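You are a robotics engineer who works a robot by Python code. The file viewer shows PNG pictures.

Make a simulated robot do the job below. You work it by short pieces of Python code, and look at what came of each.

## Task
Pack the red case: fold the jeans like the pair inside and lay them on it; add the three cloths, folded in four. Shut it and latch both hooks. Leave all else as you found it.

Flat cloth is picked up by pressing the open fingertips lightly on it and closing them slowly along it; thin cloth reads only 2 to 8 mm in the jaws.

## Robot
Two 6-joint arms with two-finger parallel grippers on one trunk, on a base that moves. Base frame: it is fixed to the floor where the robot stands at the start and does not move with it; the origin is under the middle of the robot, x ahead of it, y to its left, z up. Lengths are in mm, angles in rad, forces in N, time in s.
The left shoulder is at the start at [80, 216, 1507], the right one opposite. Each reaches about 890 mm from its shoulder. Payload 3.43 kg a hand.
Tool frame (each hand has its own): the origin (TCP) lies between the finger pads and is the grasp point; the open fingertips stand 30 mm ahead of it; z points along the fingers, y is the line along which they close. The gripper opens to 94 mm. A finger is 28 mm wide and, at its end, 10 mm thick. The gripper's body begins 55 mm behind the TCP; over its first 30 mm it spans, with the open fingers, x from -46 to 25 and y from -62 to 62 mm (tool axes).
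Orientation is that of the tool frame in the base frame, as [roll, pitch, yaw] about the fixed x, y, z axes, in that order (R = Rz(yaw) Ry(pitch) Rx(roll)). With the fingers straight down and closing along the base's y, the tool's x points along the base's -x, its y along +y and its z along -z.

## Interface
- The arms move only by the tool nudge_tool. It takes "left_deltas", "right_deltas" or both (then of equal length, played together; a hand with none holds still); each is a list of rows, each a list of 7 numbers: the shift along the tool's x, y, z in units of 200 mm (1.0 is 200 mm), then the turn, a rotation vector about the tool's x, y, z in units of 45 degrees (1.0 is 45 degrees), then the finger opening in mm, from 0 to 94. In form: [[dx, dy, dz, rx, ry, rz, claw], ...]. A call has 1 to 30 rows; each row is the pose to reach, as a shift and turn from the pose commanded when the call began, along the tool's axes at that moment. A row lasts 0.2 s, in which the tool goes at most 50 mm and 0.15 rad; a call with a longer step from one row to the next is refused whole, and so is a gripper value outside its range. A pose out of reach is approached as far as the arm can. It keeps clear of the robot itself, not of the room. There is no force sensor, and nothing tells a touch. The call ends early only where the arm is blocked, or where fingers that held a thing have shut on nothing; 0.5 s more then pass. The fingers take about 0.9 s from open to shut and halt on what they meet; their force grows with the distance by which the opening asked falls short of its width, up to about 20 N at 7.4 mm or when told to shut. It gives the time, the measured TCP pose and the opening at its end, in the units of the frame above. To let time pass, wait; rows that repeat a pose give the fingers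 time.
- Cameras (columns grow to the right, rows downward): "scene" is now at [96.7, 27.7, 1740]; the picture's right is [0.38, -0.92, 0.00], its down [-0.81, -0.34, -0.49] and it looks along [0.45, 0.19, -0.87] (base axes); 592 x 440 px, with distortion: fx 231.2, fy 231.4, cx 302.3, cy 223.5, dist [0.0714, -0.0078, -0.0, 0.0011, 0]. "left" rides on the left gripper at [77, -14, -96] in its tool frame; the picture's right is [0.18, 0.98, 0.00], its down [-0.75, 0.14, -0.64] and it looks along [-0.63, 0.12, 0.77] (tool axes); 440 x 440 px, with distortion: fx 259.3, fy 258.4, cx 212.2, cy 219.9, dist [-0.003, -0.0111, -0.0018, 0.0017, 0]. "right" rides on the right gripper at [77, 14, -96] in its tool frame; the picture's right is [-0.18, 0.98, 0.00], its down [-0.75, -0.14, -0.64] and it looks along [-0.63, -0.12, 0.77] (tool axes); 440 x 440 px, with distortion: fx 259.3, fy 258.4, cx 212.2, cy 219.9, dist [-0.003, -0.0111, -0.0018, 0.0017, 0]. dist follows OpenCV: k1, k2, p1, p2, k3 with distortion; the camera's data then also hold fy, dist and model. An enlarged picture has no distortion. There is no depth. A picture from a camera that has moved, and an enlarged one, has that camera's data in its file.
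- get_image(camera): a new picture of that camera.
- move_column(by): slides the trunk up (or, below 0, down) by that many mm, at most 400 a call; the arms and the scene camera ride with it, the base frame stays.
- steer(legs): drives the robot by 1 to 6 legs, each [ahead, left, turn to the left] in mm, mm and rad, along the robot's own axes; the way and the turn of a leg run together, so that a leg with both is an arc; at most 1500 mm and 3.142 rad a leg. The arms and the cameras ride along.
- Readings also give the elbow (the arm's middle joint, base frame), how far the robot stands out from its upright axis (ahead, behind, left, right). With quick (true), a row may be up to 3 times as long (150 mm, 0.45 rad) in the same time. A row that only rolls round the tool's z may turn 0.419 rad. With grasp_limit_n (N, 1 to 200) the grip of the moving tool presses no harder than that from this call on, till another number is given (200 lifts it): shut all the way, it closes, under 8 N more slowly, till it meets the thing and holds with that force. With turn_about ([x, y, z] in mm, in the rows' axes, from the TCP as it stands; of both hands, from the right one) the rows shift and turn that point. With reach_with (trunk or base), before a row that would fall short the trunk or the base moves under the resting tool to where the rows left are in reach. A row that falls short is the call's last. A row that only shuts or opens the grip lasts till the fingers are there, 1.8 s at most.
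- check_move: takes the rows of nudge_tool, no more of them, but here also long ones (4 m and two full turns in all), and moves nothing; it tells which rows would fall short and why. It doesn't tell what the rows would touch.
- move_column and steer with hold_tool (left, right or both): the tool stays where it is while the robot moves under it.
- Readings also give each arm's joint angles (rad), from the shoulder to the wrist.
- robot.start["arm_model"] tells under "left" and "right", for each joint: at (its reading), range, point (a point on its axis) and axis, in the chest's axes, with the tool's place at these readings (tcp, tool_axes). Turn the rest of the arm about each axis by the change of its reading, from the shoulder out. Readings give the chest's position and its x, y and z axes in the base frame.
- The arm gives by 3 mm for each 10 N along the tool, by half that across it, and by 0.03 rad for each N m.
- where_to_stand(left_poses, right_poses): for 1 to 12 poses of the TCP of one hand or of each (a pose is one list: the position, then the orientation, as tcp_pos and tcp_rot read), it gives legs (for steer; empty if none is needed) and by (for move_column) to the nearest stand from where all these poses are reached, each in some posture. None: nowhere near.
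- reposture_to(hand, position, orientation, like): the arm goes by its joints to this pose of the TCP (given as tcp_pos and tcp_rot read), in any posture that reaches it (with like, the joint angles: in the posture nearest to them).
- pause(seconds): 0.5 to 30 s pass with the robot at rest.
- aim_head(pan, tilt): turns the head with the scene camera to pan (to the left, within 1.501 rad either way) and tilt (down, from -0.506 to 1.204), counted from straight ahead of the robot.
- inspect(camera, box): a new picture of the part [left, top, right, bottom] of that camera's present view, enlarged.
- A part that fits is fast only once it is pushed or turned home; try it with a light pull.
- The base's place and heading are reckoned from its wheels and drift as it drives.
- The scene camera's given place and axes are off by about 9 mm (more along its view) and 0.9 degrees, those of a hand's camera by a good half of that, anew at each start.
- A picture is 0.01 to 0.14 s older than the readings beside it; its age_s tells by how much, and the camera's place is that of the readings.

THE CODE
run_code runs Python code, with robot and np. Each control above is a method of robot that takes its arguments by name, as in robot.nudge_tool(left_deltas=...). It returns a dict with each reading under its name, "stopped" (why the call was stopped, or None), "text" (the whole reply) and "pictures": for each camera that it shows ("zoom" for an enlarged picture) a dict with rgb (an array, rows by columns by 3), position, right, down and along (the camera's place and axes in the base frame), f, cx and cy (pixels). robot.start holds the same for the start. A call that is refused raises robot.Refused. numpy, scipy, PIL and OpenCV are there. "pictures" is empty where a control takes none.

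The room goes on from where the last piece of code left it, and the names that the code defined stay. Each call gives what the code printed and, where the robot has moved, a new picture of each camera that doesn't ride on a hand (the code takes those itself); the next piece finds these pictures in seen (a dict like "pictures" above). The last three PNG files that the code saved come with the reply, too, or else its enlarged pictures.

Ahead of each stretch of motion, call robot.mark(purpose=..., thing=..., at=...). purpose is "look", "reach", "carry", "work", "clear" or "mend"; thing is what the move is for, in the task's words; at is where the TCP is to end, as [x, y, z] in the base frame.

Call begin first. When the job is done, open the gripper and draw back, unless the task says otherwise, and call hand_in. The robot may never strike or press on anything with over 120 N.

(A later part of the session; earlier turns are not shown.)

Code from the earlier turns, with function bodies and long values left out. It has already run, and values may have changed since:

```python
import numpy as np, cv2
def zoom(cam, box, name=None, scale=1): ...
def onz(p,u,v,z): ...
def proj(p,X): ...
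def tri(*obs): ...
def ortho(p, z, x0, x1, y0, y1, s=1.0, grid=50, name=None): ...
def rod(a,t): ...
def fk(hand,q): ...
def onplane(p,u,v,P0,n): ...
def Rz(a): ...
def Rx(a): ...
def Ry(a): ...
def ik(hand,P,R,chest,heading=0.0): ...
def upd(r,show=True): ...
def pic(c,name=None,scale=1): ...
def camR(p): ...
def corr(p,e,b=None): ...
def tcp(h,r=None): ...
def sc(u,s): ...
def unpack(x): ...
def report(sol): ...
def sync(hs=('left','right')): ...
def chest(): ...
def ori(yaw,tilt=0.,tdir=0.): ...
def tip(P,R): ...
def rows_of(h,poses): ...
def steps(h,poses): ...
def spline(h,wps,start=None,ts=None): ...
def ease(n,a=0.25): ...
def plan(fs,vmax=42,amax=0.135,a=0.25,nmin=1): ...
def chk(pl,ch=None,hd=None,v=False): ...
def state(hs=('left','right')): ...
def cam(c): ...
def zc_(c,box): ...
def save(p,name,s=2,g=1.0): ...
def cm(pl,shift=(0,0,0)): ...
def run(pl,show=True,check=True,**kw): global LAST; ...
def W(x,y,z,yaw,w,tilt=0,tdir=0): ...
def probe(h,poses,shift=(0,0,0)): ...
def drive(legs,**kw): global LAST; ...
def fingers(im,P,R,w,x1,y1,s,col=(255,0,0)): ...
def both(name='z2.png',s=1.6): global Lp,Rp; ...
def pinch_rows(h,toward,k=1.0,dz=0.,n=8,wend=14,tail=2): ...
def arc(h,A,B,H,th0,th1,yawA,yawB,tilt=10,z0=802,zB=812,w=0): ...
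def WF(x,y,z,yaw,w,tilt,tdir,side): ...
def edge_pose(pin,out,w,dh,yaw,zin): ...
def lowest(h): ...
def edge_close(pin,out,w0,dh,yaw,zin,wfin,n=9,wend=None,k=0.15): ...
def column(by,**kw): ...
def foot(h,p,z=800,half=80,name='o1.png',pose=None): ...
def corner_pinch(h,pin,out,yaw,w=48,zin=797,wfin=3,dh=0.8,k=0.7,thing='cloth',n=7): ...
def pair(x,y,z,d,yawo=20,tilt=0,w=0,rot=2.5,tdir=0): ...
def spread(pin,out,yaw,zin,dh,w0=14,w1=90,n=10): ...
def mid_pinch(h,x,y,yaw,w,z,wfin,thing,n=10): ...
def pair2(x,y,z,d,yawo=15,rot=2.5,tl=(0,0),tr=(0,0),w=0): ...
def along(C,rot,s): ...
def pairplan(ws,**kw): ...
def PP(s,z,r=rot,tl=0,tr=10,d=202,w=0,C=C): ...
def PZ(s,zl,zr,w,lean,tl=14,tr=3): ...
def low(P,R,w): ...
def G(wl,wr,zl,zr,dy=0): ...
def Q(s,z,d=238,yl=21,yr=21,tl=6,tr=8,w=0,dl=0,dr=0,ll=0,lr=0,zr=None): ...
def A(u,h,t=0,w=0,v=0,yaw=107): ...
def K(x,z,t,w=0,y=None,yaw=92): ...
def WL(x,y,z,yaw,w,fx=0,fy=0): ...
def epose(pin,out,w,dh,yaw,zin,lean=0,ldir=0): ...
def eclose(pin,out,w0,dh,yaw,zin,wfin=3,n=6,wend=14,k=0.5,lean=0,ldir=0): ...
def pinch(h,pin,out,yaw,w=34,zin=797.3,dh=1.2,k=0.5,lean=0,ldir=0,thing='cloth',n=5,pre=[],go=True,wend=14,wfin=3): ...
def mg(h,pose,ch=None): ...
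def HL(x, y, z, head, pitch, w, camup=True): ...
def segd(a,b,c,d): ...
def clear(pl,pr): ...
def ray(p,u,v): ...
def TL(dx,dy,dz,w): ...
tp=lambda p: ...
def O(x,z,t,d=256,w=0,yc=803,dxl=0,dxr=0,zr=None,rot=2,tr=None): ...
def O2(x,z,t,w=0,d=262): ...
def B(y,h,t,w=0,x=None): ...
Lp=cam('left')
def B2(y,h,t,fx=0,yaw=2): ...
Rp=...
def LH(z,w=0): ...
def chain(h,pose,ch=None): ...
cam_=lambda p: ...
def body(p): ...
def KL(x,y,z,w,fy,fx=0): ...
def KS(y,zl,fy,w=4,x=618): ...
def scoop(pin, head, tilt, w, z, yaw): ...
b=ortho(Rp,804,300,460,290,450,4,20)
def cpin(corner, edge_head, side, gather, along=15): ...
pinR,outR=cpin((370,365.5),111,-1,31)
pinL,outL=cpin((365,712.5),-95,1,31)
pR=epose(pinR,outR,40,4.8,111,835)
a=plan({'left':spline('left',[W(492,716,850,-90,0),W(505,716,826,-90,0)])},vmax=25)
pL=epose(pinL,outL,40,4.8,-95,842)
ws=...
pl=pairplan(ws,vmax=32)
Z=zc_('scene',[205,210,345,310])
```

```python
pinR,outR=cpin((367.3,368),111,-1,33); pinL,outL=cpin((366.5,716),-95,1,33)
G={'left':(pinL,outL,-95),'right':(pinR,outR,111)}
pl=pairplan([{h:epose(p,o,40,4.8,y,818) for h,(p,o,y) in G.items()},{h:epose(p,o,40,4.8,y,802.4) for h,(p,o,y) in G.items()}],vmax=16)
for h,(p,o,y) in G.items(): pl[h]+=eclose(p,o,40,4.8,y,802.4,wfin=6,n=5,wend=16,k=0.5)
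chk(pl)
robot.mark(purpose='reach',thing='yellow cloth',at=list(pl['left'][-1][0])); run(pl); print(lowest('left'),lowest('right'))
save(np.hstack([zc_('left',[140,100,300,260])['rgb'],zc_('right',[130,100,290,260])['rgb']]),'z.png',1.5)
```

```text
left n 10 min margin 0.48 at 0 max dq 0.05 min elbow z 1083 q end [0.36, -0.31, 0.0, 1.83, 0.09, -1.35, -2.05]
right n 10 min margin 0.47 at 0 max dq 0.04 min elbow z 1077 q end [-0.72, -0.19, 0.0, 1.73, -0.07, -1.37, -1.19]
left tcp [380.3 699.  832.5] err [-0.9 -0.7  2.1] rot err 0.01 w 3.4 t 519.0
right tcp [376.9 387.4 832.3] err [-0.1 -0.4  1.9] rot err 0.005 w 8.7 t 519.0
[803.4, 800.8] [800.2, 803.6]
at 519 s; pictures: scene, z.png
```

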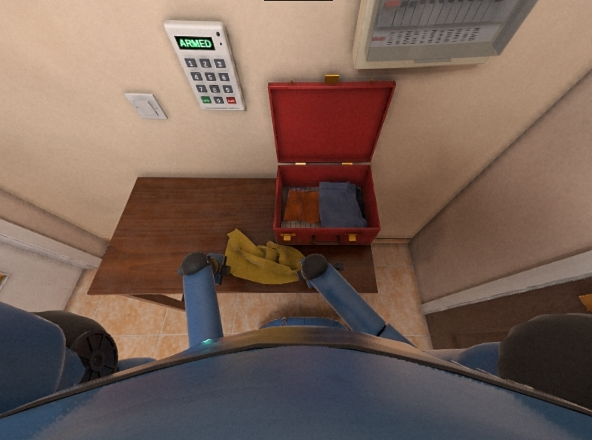

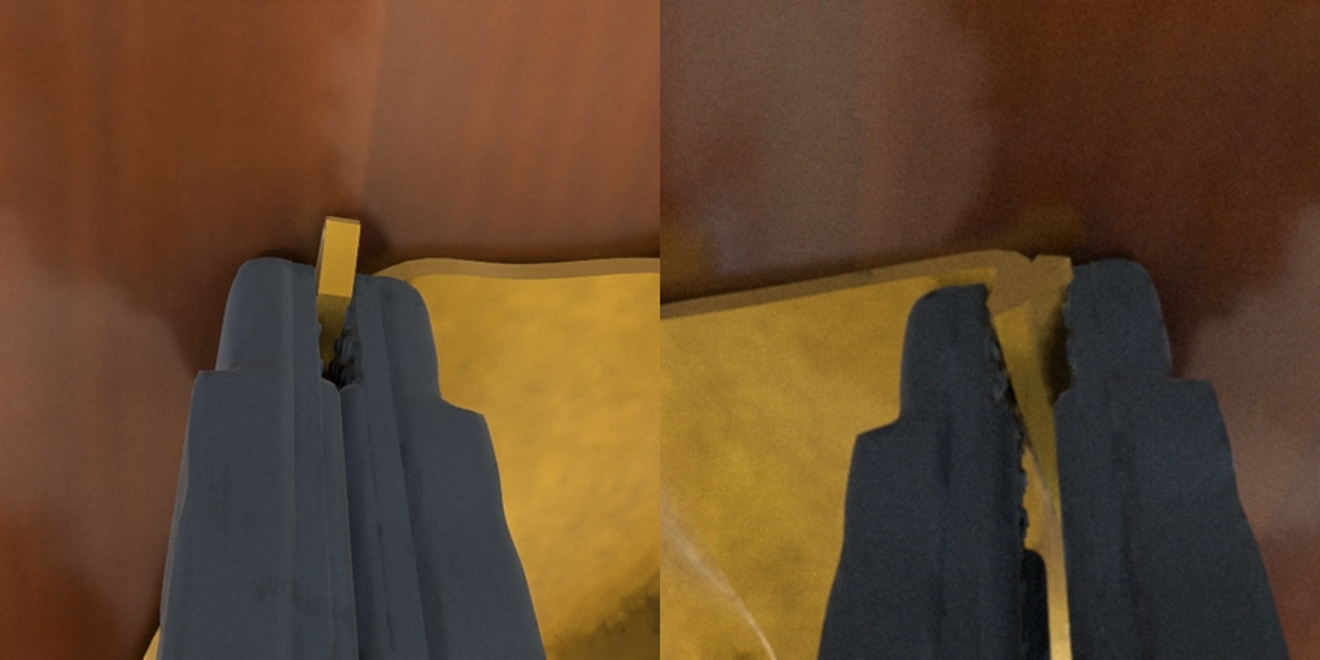

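```python
def O3(x,z,t,d=318,w=0,yc=790,rot=2,dxl=0,dxr=0,yl=0,yr=0,zr=None):
    e=np.array([-np.sin(np.radians(rot)),np.cos(np.radians(rot))])
    a=np.array([x+dxl,yc])+e*d/2; b=np.array([x+dxr,yc])-e*d/2; td=rot if t>=0 else 180+rot
    return {'left':W(*a,z,-90+rot+yl,w,abs(t),td),'right':W(*b,z if zr is None else zr,90+rot+yr,w,abs(t),td)}
ws=[O3(385,825,11,312,yc=544,rot=0,yl=-4,yr=16),O3(400,920,13,316,yc=550,rot=1,yl=-2,yr=5),O3(425,1030,22,318,yc=560)]
pl=pairplan(ws,vmax=34); chk(pl)
robot.mark(purpose='carry',thing='yellow cloth',at=list(pl['left'][-1][0])); run(pl)
both(); Z=zc_('scene',[205,200,345,305]); save(Z,'z.png',2)
```

```text
left n 9 min margin 0.12 at 8 max dq 0.09 min elbow z 1079 q end [0.43, -0.2, 0.0, 2.45, 0.16, -1.89, -1.91]
right n 9 min margin 0.06 at 8 max dq 0.09 min elbow z 1077 q end [-0.77, -0.02, 0.0, 2.26, -0.28, -1.95, -0.96]
left tcp [ 407.   718.  1057.7] err [-1.2 -0.5 -0.1] rot err 0.007 w 3.0 t 521.4
right tcp [ 419.3  400.8 1057.7] err [-0.   0.1 -0.1] rot err 0.004 w 4.9 t 521.4
at 522 s; pictures: scene, z2.png, z.png
```

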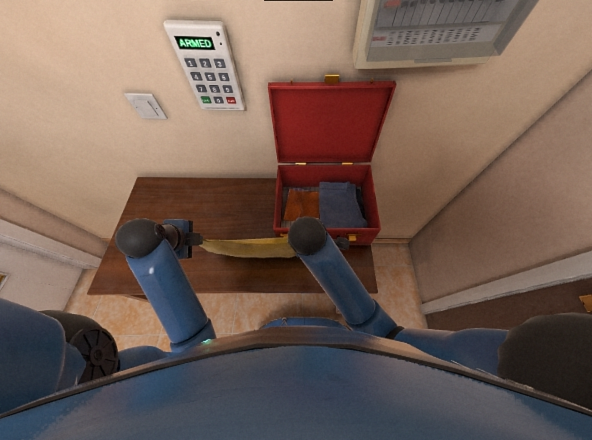

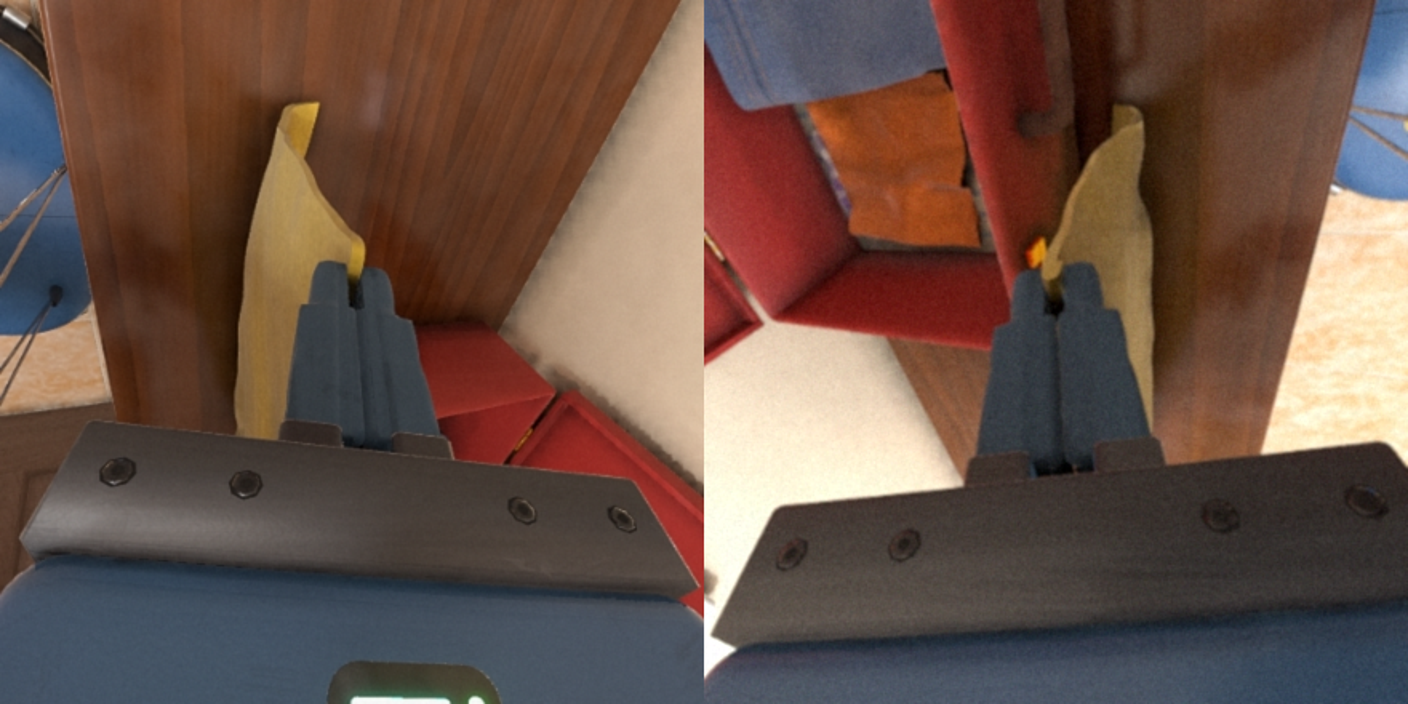

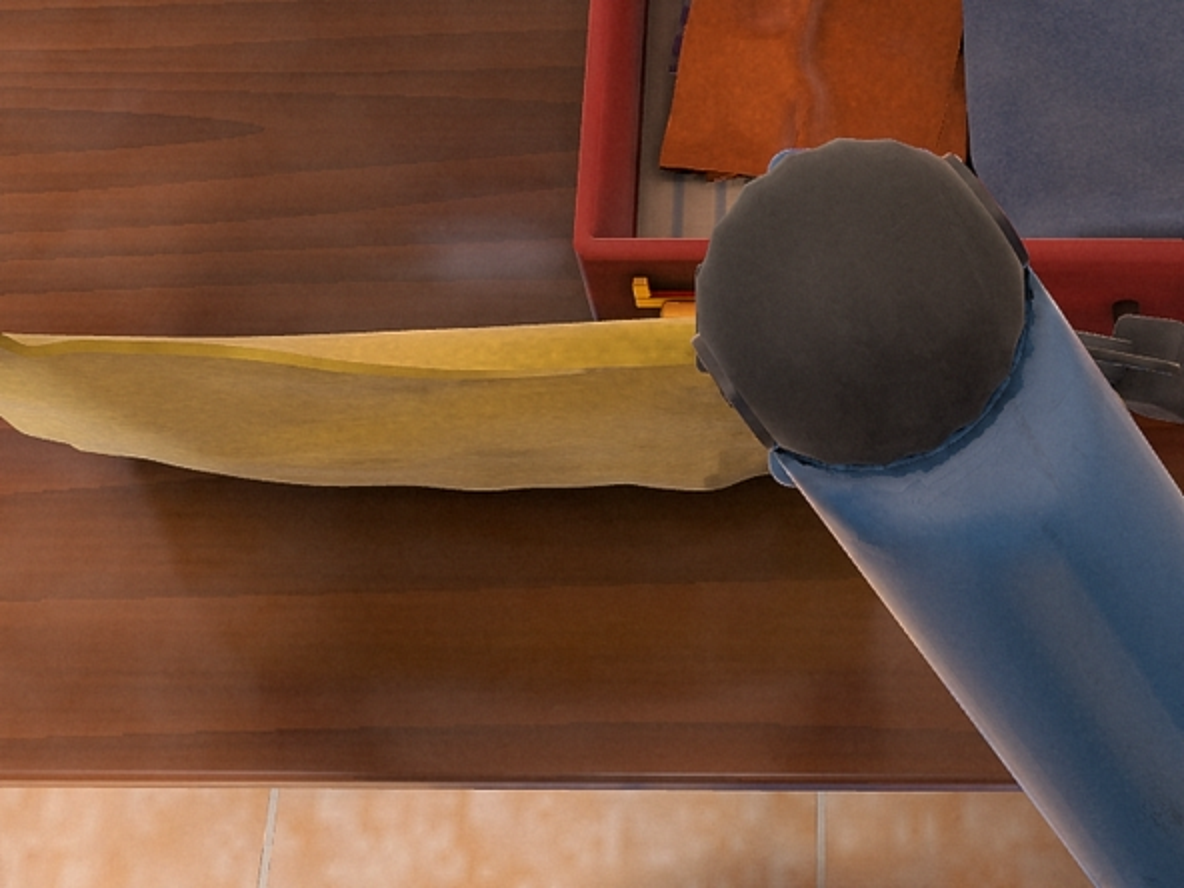

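```python
print('BL',onz(Lp,319/1.6,102/1.6,803),'bend',onz(Lp,285/1.6,105/1.6,810)); print('BR',onz(Rp,(1113-704)/1.6,107/1.6,803),onz(Rp,(1140-704)/1.6,110/1.6,810))
for u,v in[(400,331),(650,320),(500,488),(700,489)]: print(onz(Z,u/2,v/2,803))
save(np.hstack([zc_('left',[140,50,300,210])['rgb'],zc_('right',[150,50,310,210])['rgb']]),'z.png',1.5)
```

```text
BL [489. 743. 803.] bend [460.7 738.1 810. ]
BR [472.5 391.9 803. ] [451.4 393.9 810. ]
[522.9 614.9 803. ]
[531.7 496.5 803. ]
[446.3 559.4 803. ]
[448.2 468.1 803. ]
at 522 s; pictures: z.png
```

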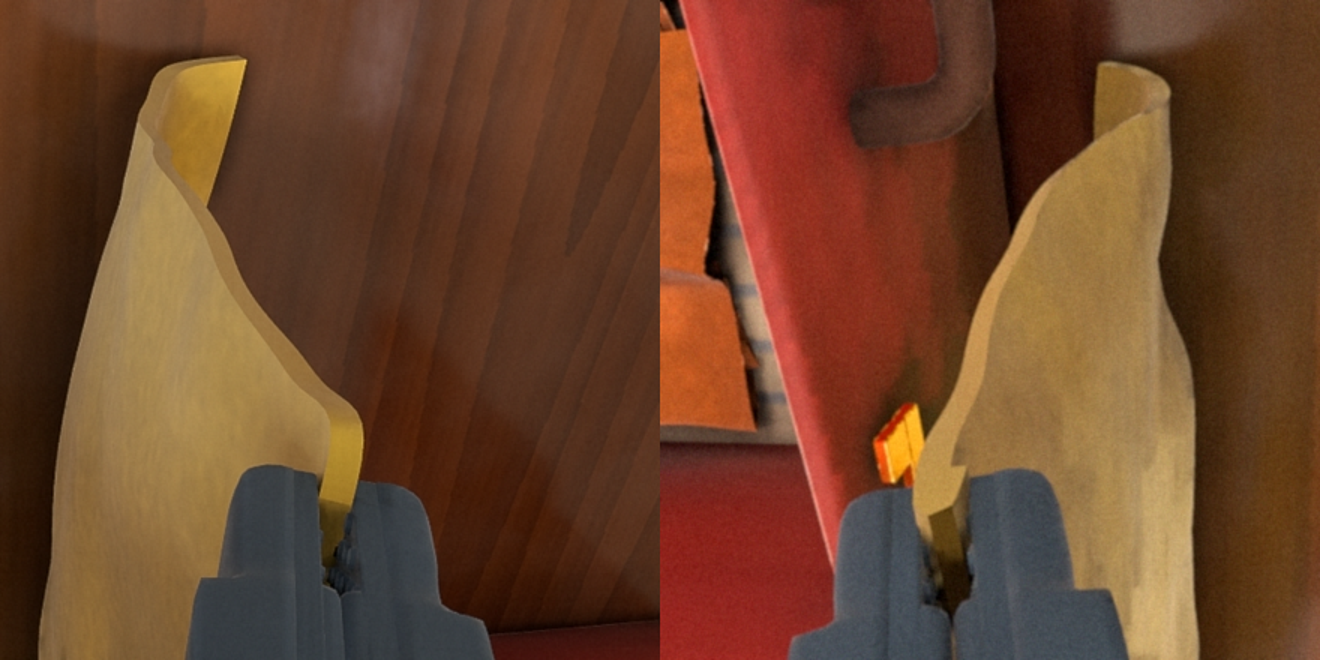

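```python
robot.mark(purpose='carry',thing='yellow cloth',at=[415,1020,1058])
drive([[18,305,0]]); c0,h0=chest()
ws=[O3(500,1075,28,318,yc=840),O3(610,1082,28,319,yc=806),O3(672,1076,24,319,yc=802)]
pl=pairplan(ws,vmax=30); chk(pl)
robot.mark(purpose='carry',thing='yellow cloth',at=list(pl['left'][-1][0])); run(pl)
both(); Z=zc_('scene',[200,140,360,260]); save(Z,'z.png',2)
```

```text
t 524.7 stopped: None
  left [418.1, 1015.3, 1058.2] [2.756, -0.002, 1.609] w 3.0 q [0.426, -0.216, 0.0, 2.459, 0.157, -1.883, -1.904]
  right [430.1, 698.6, 1057.6] [-2.756, 0.002, -1.541] w 4.9 q [-0.775, -0.021, 0.0, 2.267, -0.284, -1.948, -0.949]
  base [59.8, 695.3, 0.022] chest [58.2, 694.7, 1440.8]
left n 11 min margin 0.08 at 2 max dq 0.11 min elbow z 1077 q end [0.08, 0.38, 0.0, 1.87, 0.03, -1.84, -1.63]
right n 11 min margin 0.04 at 1 max dq 0.11 min elbow z 1078 q end [-0.32, 0.45, 0.0, 1.76, -0.13, -1.81, -1.32]
left tcp [ 654.3  963.  1103.3] err [ 0.1  2.  -0.1] rot err 0.002 w 3.0 t 527.4
right tcp [ 665.3  644.5 1103.6] err [-0.1  2.3  0.2] rot err 0.007 w 4.6 t 527.4
at 528 s; pictures: scene, z2.png, z.png
```

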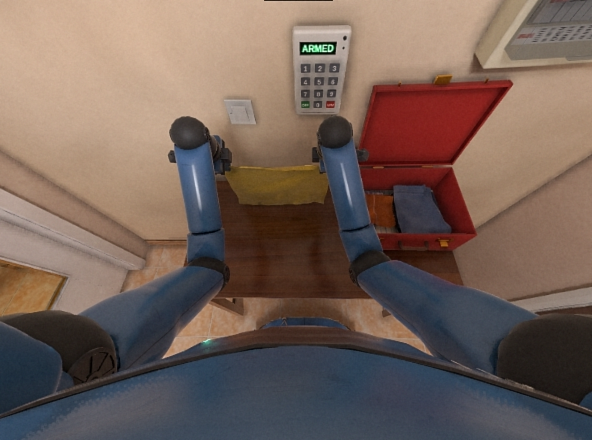

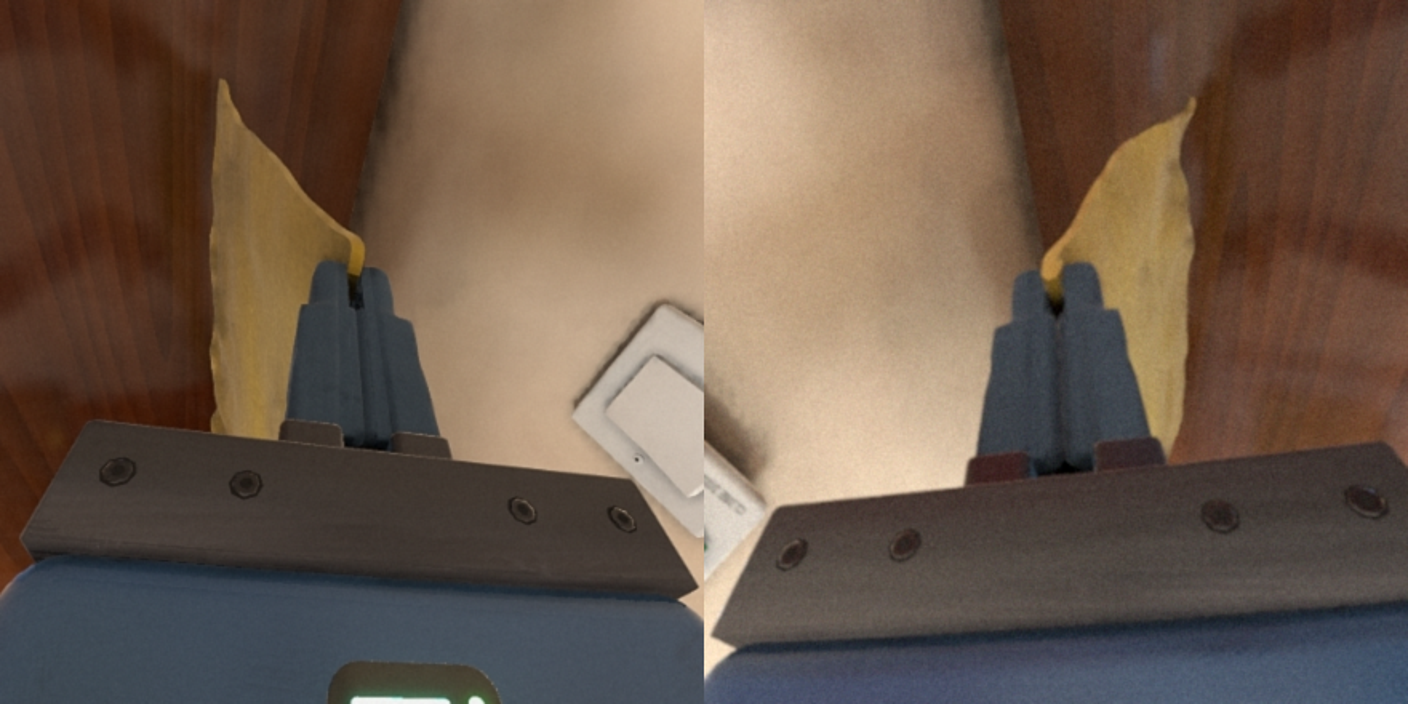

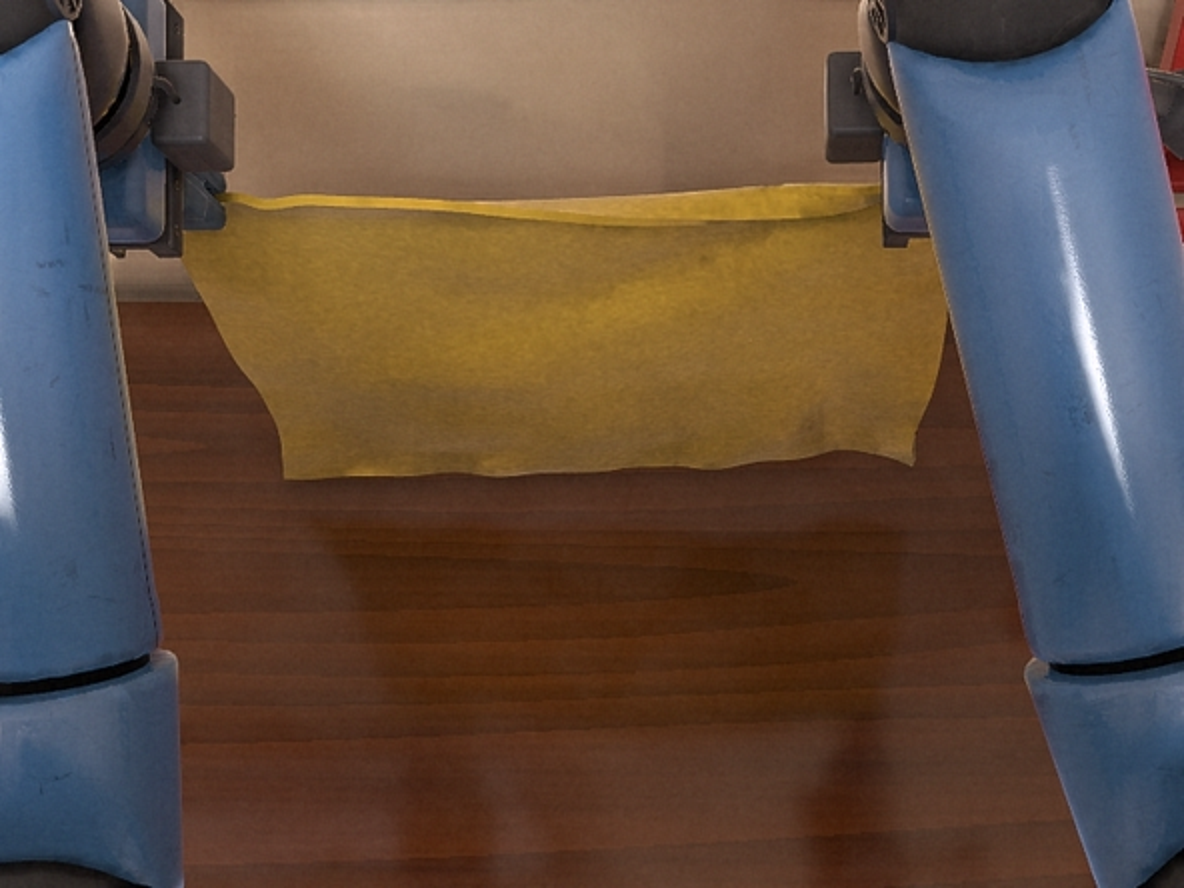

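```python
ws=[O3(655,1052,23,319,yc=801.5),O3(600,1008,20,319,yc=799.5),O3(540,968,15,319,yc=797.5),O3(497,936,10,319,yc=796)]
pl=pairplan(ws,vmax=24); chk(pl)
robot.mark(purpose='work',thing='yellow cloth',at=list(pl['left'][-1][0])); run(pl)
both(); Z=zc_('scene',[200,160,360,280]); save(Z,'z.png',2)
a=ortho(Lp,803,440,700,860,1040,3,20); b=ortho(Rp,803,440,700,560,740,3,20); save(np.hstack([a,b]),'o1.png',1)
```

```text
left n 12 min margin 0.18 at 0 max dq 0.05 min elbow z 1077 q end [0.1, -0.07, 0.0, 2.04, 0.02, -1.8, -1.65]
right n 12 min margin 0.2 at 0 max dq 0.05 min elbow z 1080 q end [-0.42, 0.02, 0.0, 1.94, -0.07, -1.8, -1.19]
left tcp [486.2 957.7 964.4] err [-0.   2.5 -1.1] rot err 0.004 w 3.0 t 531.3
right tcp [497.7 639.1 965.7] err [0.3 2.7 0.2] rot err 0.005 w 4.6 t 531.3
at 532 s; pictures: scene, z2.png, z.png, o1.png
```

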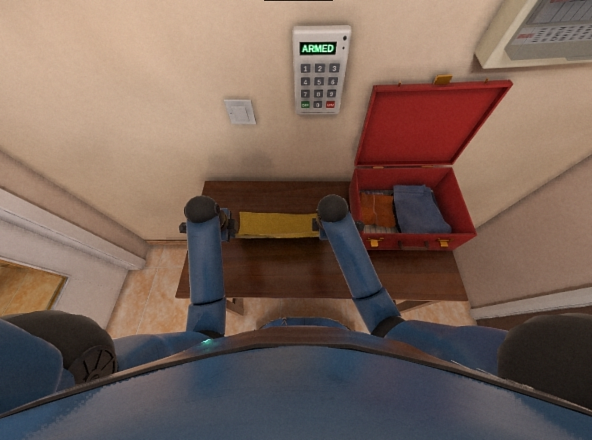

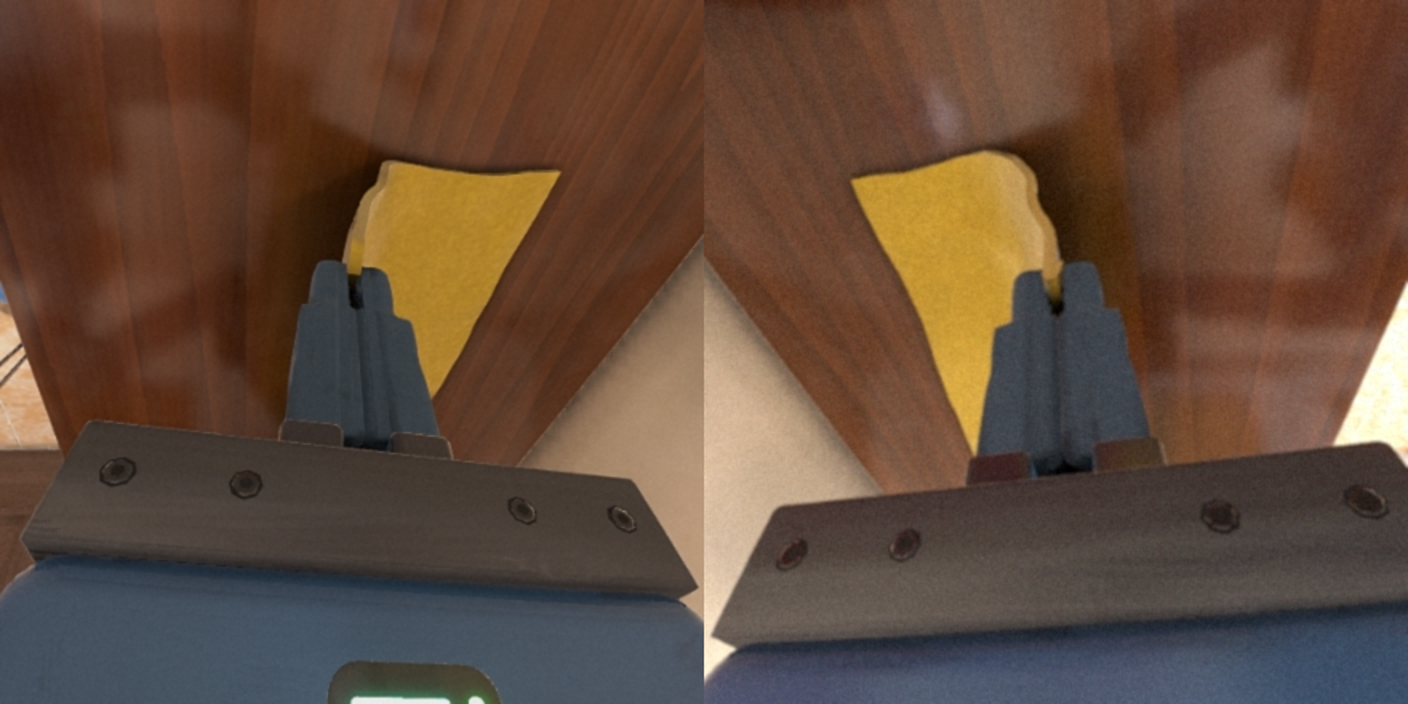

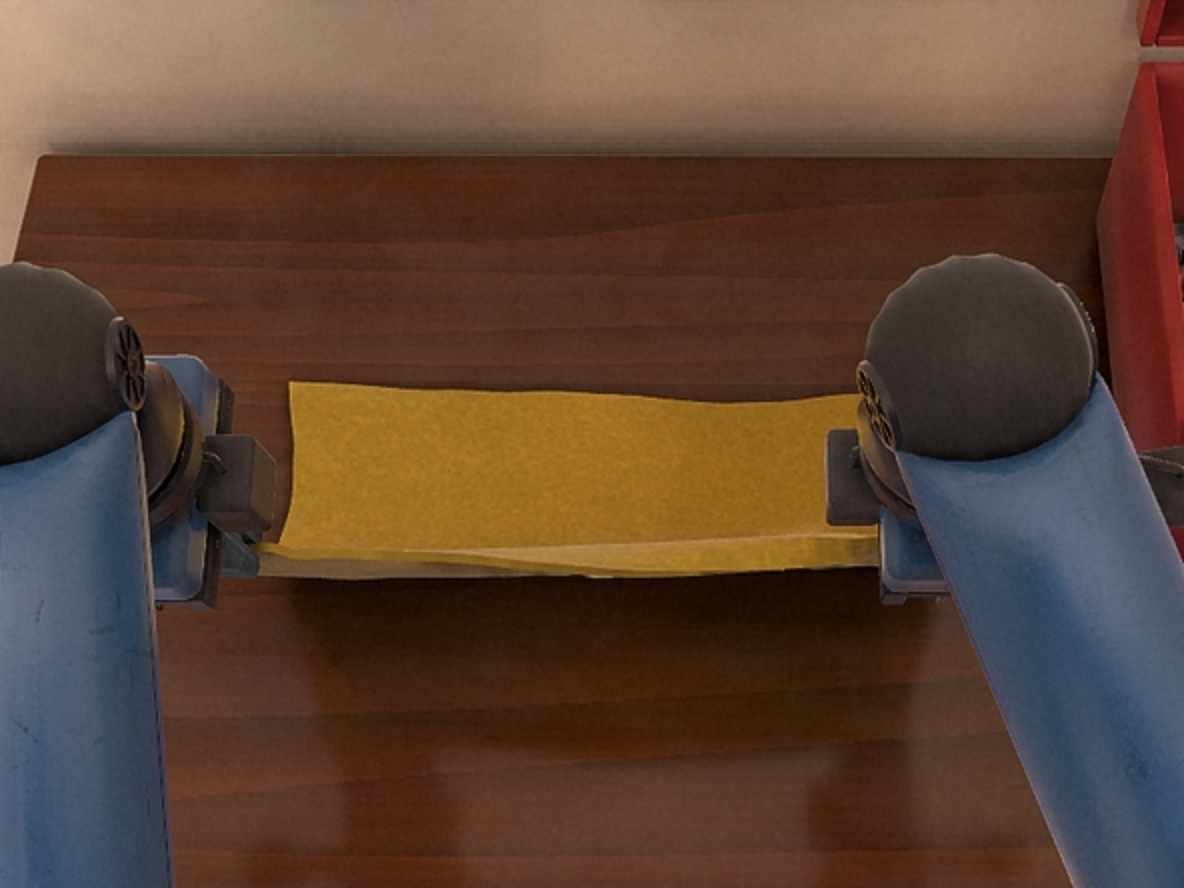

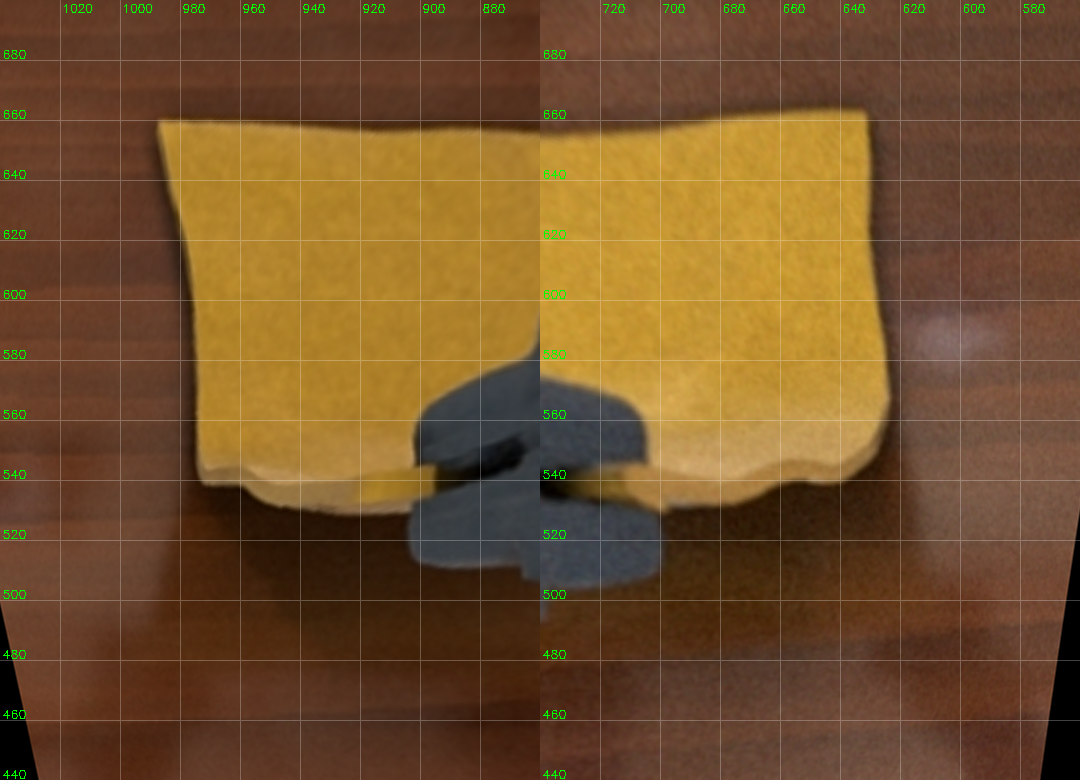

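```python
ws=[O3(522,924,7,319,yc=798,rot=1.5),O3(567,897,3,319,yc=801,rot=1),O3(606,859,-1,319,yc=803.5,rot=0.3),O3(628,826,-3,319,yc=804.5,rot=0),O3(633,813,-3,319,yc=804.5,rot=0)]
pl=pairplan(ws,vmax=22); chk(pl)
robot.mark(purpose='work',thing='yellow cloth',at=list(pl['left'][-1][0])); run(pl)
both(); Z=zc_('scene',[200,160,360,280]); save(Z,'z.png',2)
a=ortho(Lp,806,480,700,860,1040,3,20); b=ortho(Rp,806,480,700,560,740,3,20); save(np.hstack([a,b]),'o1.png',1)
```

```text
left n 12 min margin 0.2 at 0 max dq 0.15 min elbow z 1077 q end [0.07, 0.51, 0.0, 0.88, -0.01, -1.44, -1.66]
right n 12 min margin 0.2 at 0 max dq 0.16 min elbow z 1080 q end [-0.29, 0.57, 0.0, 0.77, 0.02, -1.39, -1.26]
left tcp [634.  965.8 843.1] err [-0.6  1.8  0.1] rot err 0.007 w 2.7 t 534.8
right tcp [635.2 647.2 845.1] err [0.6 2.2 2.1] rot err 0.007 w 4.6 t 534.8
at 535 s; pictures: scene, z2.png, z.png, o1.png
```

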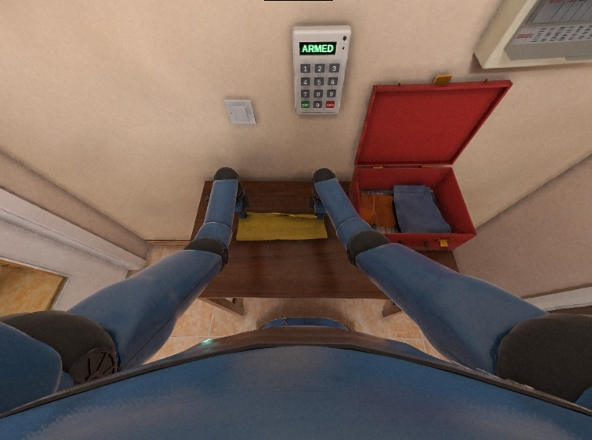

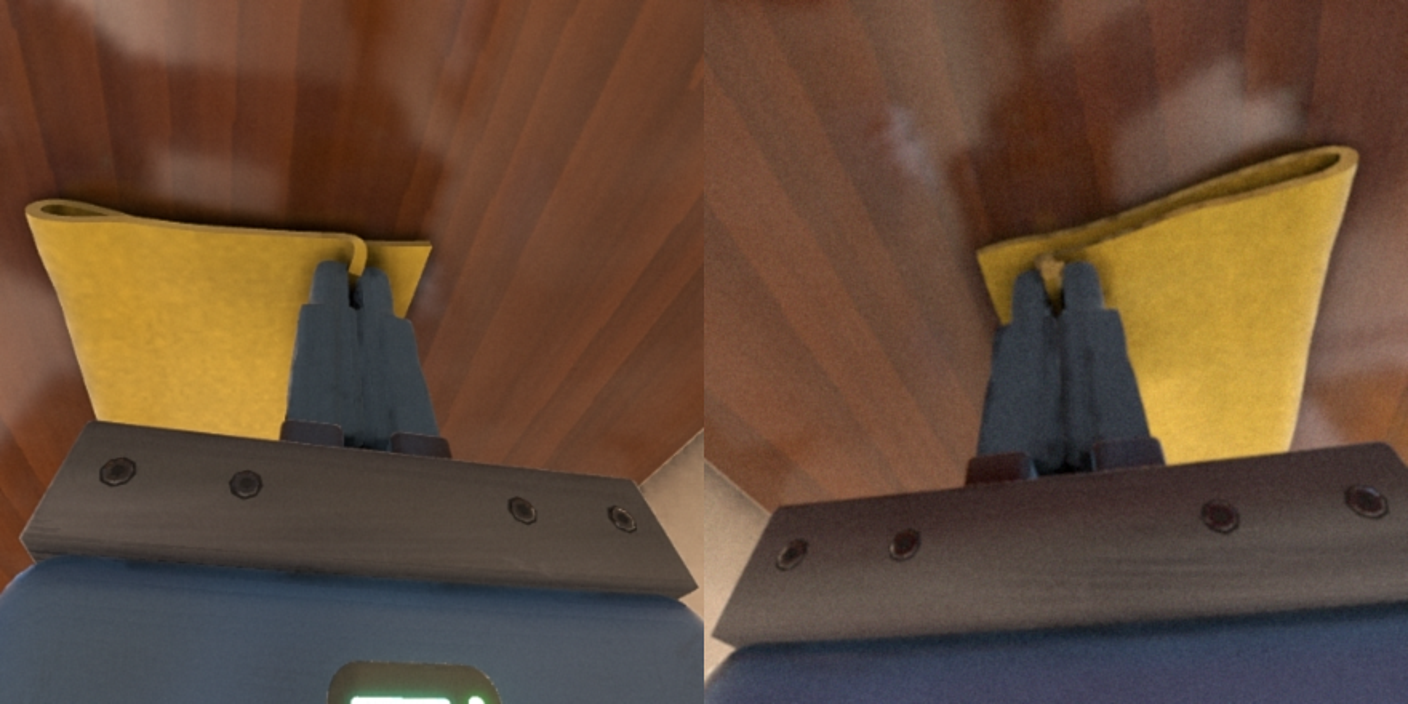

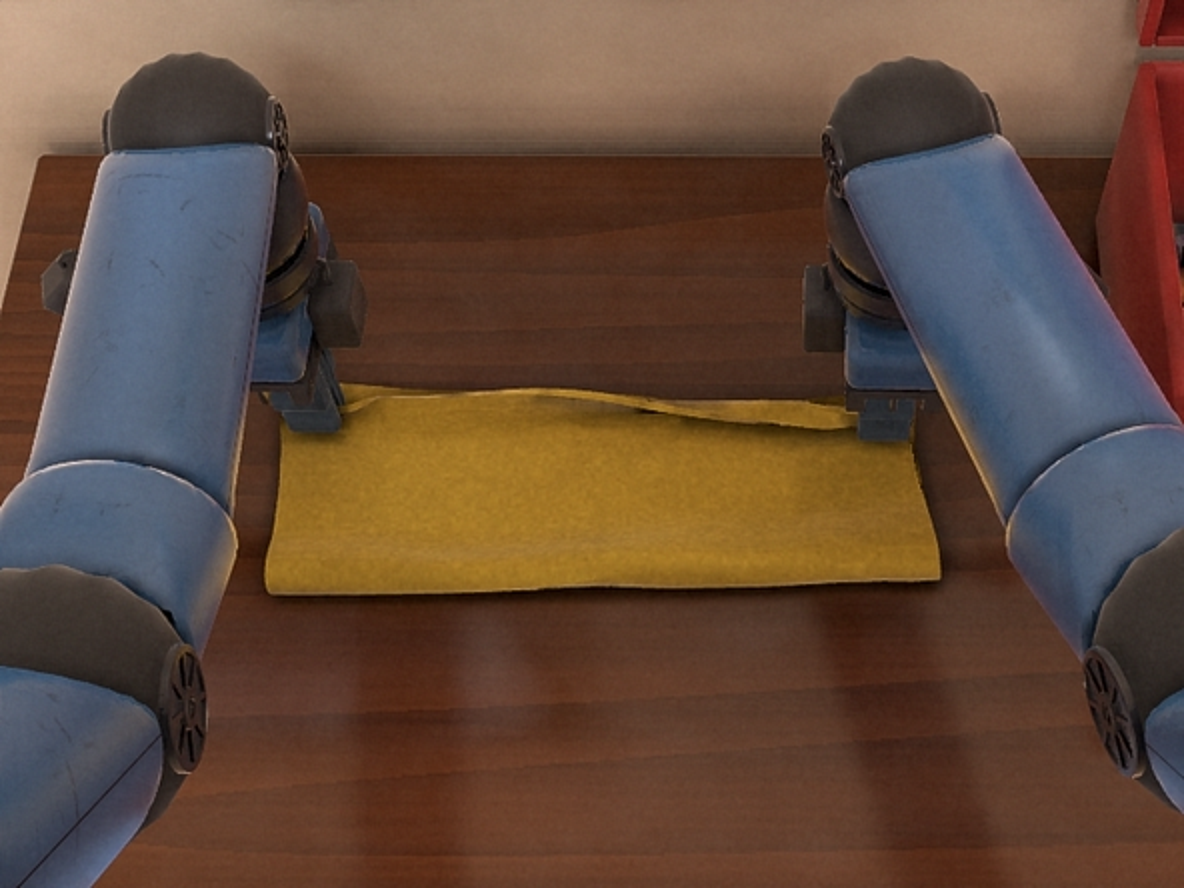

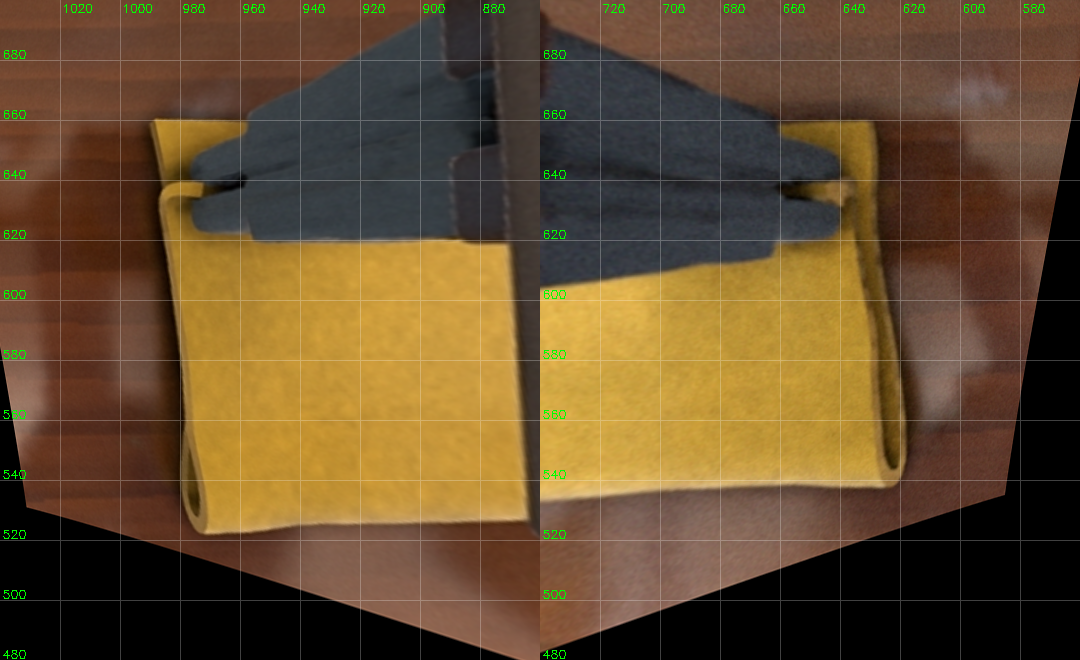

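```python
kw=dict(yc=804.5,rot=0)
rows=[O3(633,814,-3,319,10,dxr=-4,zr=817,**kw),O3(633,814,-2,319,24,dxr=-7,zr=817,**kw),O3(635,814,0,319,30,dxr=-7,zr=817,**kw),O3(640,814.5,3,319,30,dxr=-6,zr=816,**kw),
      O3(652,815.5,6,319,30,dxr=-4,zr=817,**kw),O3(665,816.5,9,319,30,dxr=-2,zr=818,**kw),O3(677,818,12,319,30,**kw),O3(682,830,14,319,32,**kw)]
pl={h:[r[h] for r in rows] for h in('left','right')}
endL=[W(668,945,868,-75,45,12,-10),W(615,850,905,-28,70,4,-20),W(590,806,885,0,76)]
endR=[W(660,635,875,84,34,15,0),W(570,590,975,60,40,20,0),W(440,520,1010,30,40,25,0)]
ts=[0.25,0.65,1]
fl=spline('left',endL,start=rows[-1]['left'],ts=ts); fr=spline('right',endR,start=rows[-1]['right'],ts=ts)
for s in ease(16,0.25): pl['left'].append(fl(s)); pl['right'].append(fr(s))
print(steps('left',pl['left']),steps('right',pl['right'])); chk(pl)
def campt(p): return p[0]+p[1]@np.array([97,0,-96.])
print([np.round(campt(p)).tolist() for p in pl['right'][6:]])
```

```text
(np.float64(25.869645432869273), 0.15835351774515546) (np.float64(34.50107380668743), 0.11529744411993084)
left n 24 min margin 0.27 at 19 max dq 0.2 min elbow z 1109 q end [-0.26, 0.32, 0.0, 1.4, 0.0, -1.72, 0.23]
right n 24 min margin 0.1 at 23 max dq 0.14 min elbow z 1077 q end [-0.16, -0.34, 0.0, 2.47, -0.08, -1.69, -0.37]
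[[651.0, 548.0, 941.0], [652.0, 548.0, 952.0], [650.0, 548.0, 955.0], [646.0, 547.0, 961.0], [638.0, 545.0, 971.0], [627.0, 541.0, 984.0], [612.0, 537.0, 998.0], [591.0, 532.0, 1014.0], [566.0, 526.0, 1033.0], [539.0, 520.0, 1051.0], [510.0, 513.0, 1067.0], [480.0, 506.0, 1077.0], [447.0, 499.0, 1082.0], [411.0, 492.0, 1086.0], [373.0, 484.0, 1089.0], [342.0, 478.0, 1090.0], [322.0, 474.0, 1089.0], [311.0, 472.0, 1089.0]]
at 535 s; pictures: none, as the robot has not moved
```

```python
pl={h:[r[h] for r in rows] for h in('left','right')}
endR=[W(660,635,880,84,34,15,0),W(565,575,985,55,40,22,0),W(435,440,1012,12,40,28,0)]
fr=spline('right',endR,start=rows[-1]['right'],ts=[0.2,0.55,1])
for s in ease(18,0.25): pl['left'].append(fl(s)); pl['right'].append(fr(s))
print(steps('left',pl['left']),steps('right',pl['right'])); chk(pl)
robot.mark(purpose='clear',thing='yellow cloth',at=list(pl['left'][-1][0])); run(pl)
both(); Z=zc_('scene',[215,180,345,265]); save(Z,'z.png',2)
a=ortho(Z,809,480,700,590,1020,2.8,20); b=ortho(Lp,809,480,700,590,1020,2.8,20); save(np.vstack([a,b]),'o1.png',1)
```

```text
(np.float64(23.063504696497148), 0.14112303332183102) (np.float64(33.983740648975456), 0.11406918514148623)
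left n 26 min margin 0.27 at 21 max dq 0.18 min elbow z 1109 q end [-0.26, 0.32, 0.0, 1.4, 0.0, -1.72, 0.23]
right n 26 min margin 0.07 at 25 max dq 0.16 min elbow z 1077 q end [0.26, -0.4, 0.0, 2.49, 0.11, -1.62, -0.41]
left tcp [590.  807.6 914.9] err [-0.   1.6 -0.1] rot err 0.006 w 75.6 t 540.5
right tcp [ 420.8  442.8 1039.5] err [-0.1  2.8  1. ] rot err 0.006 w 40.7 t 540.5
at 540 s; pictures: scene, z2.png, z.png, o1.png
```

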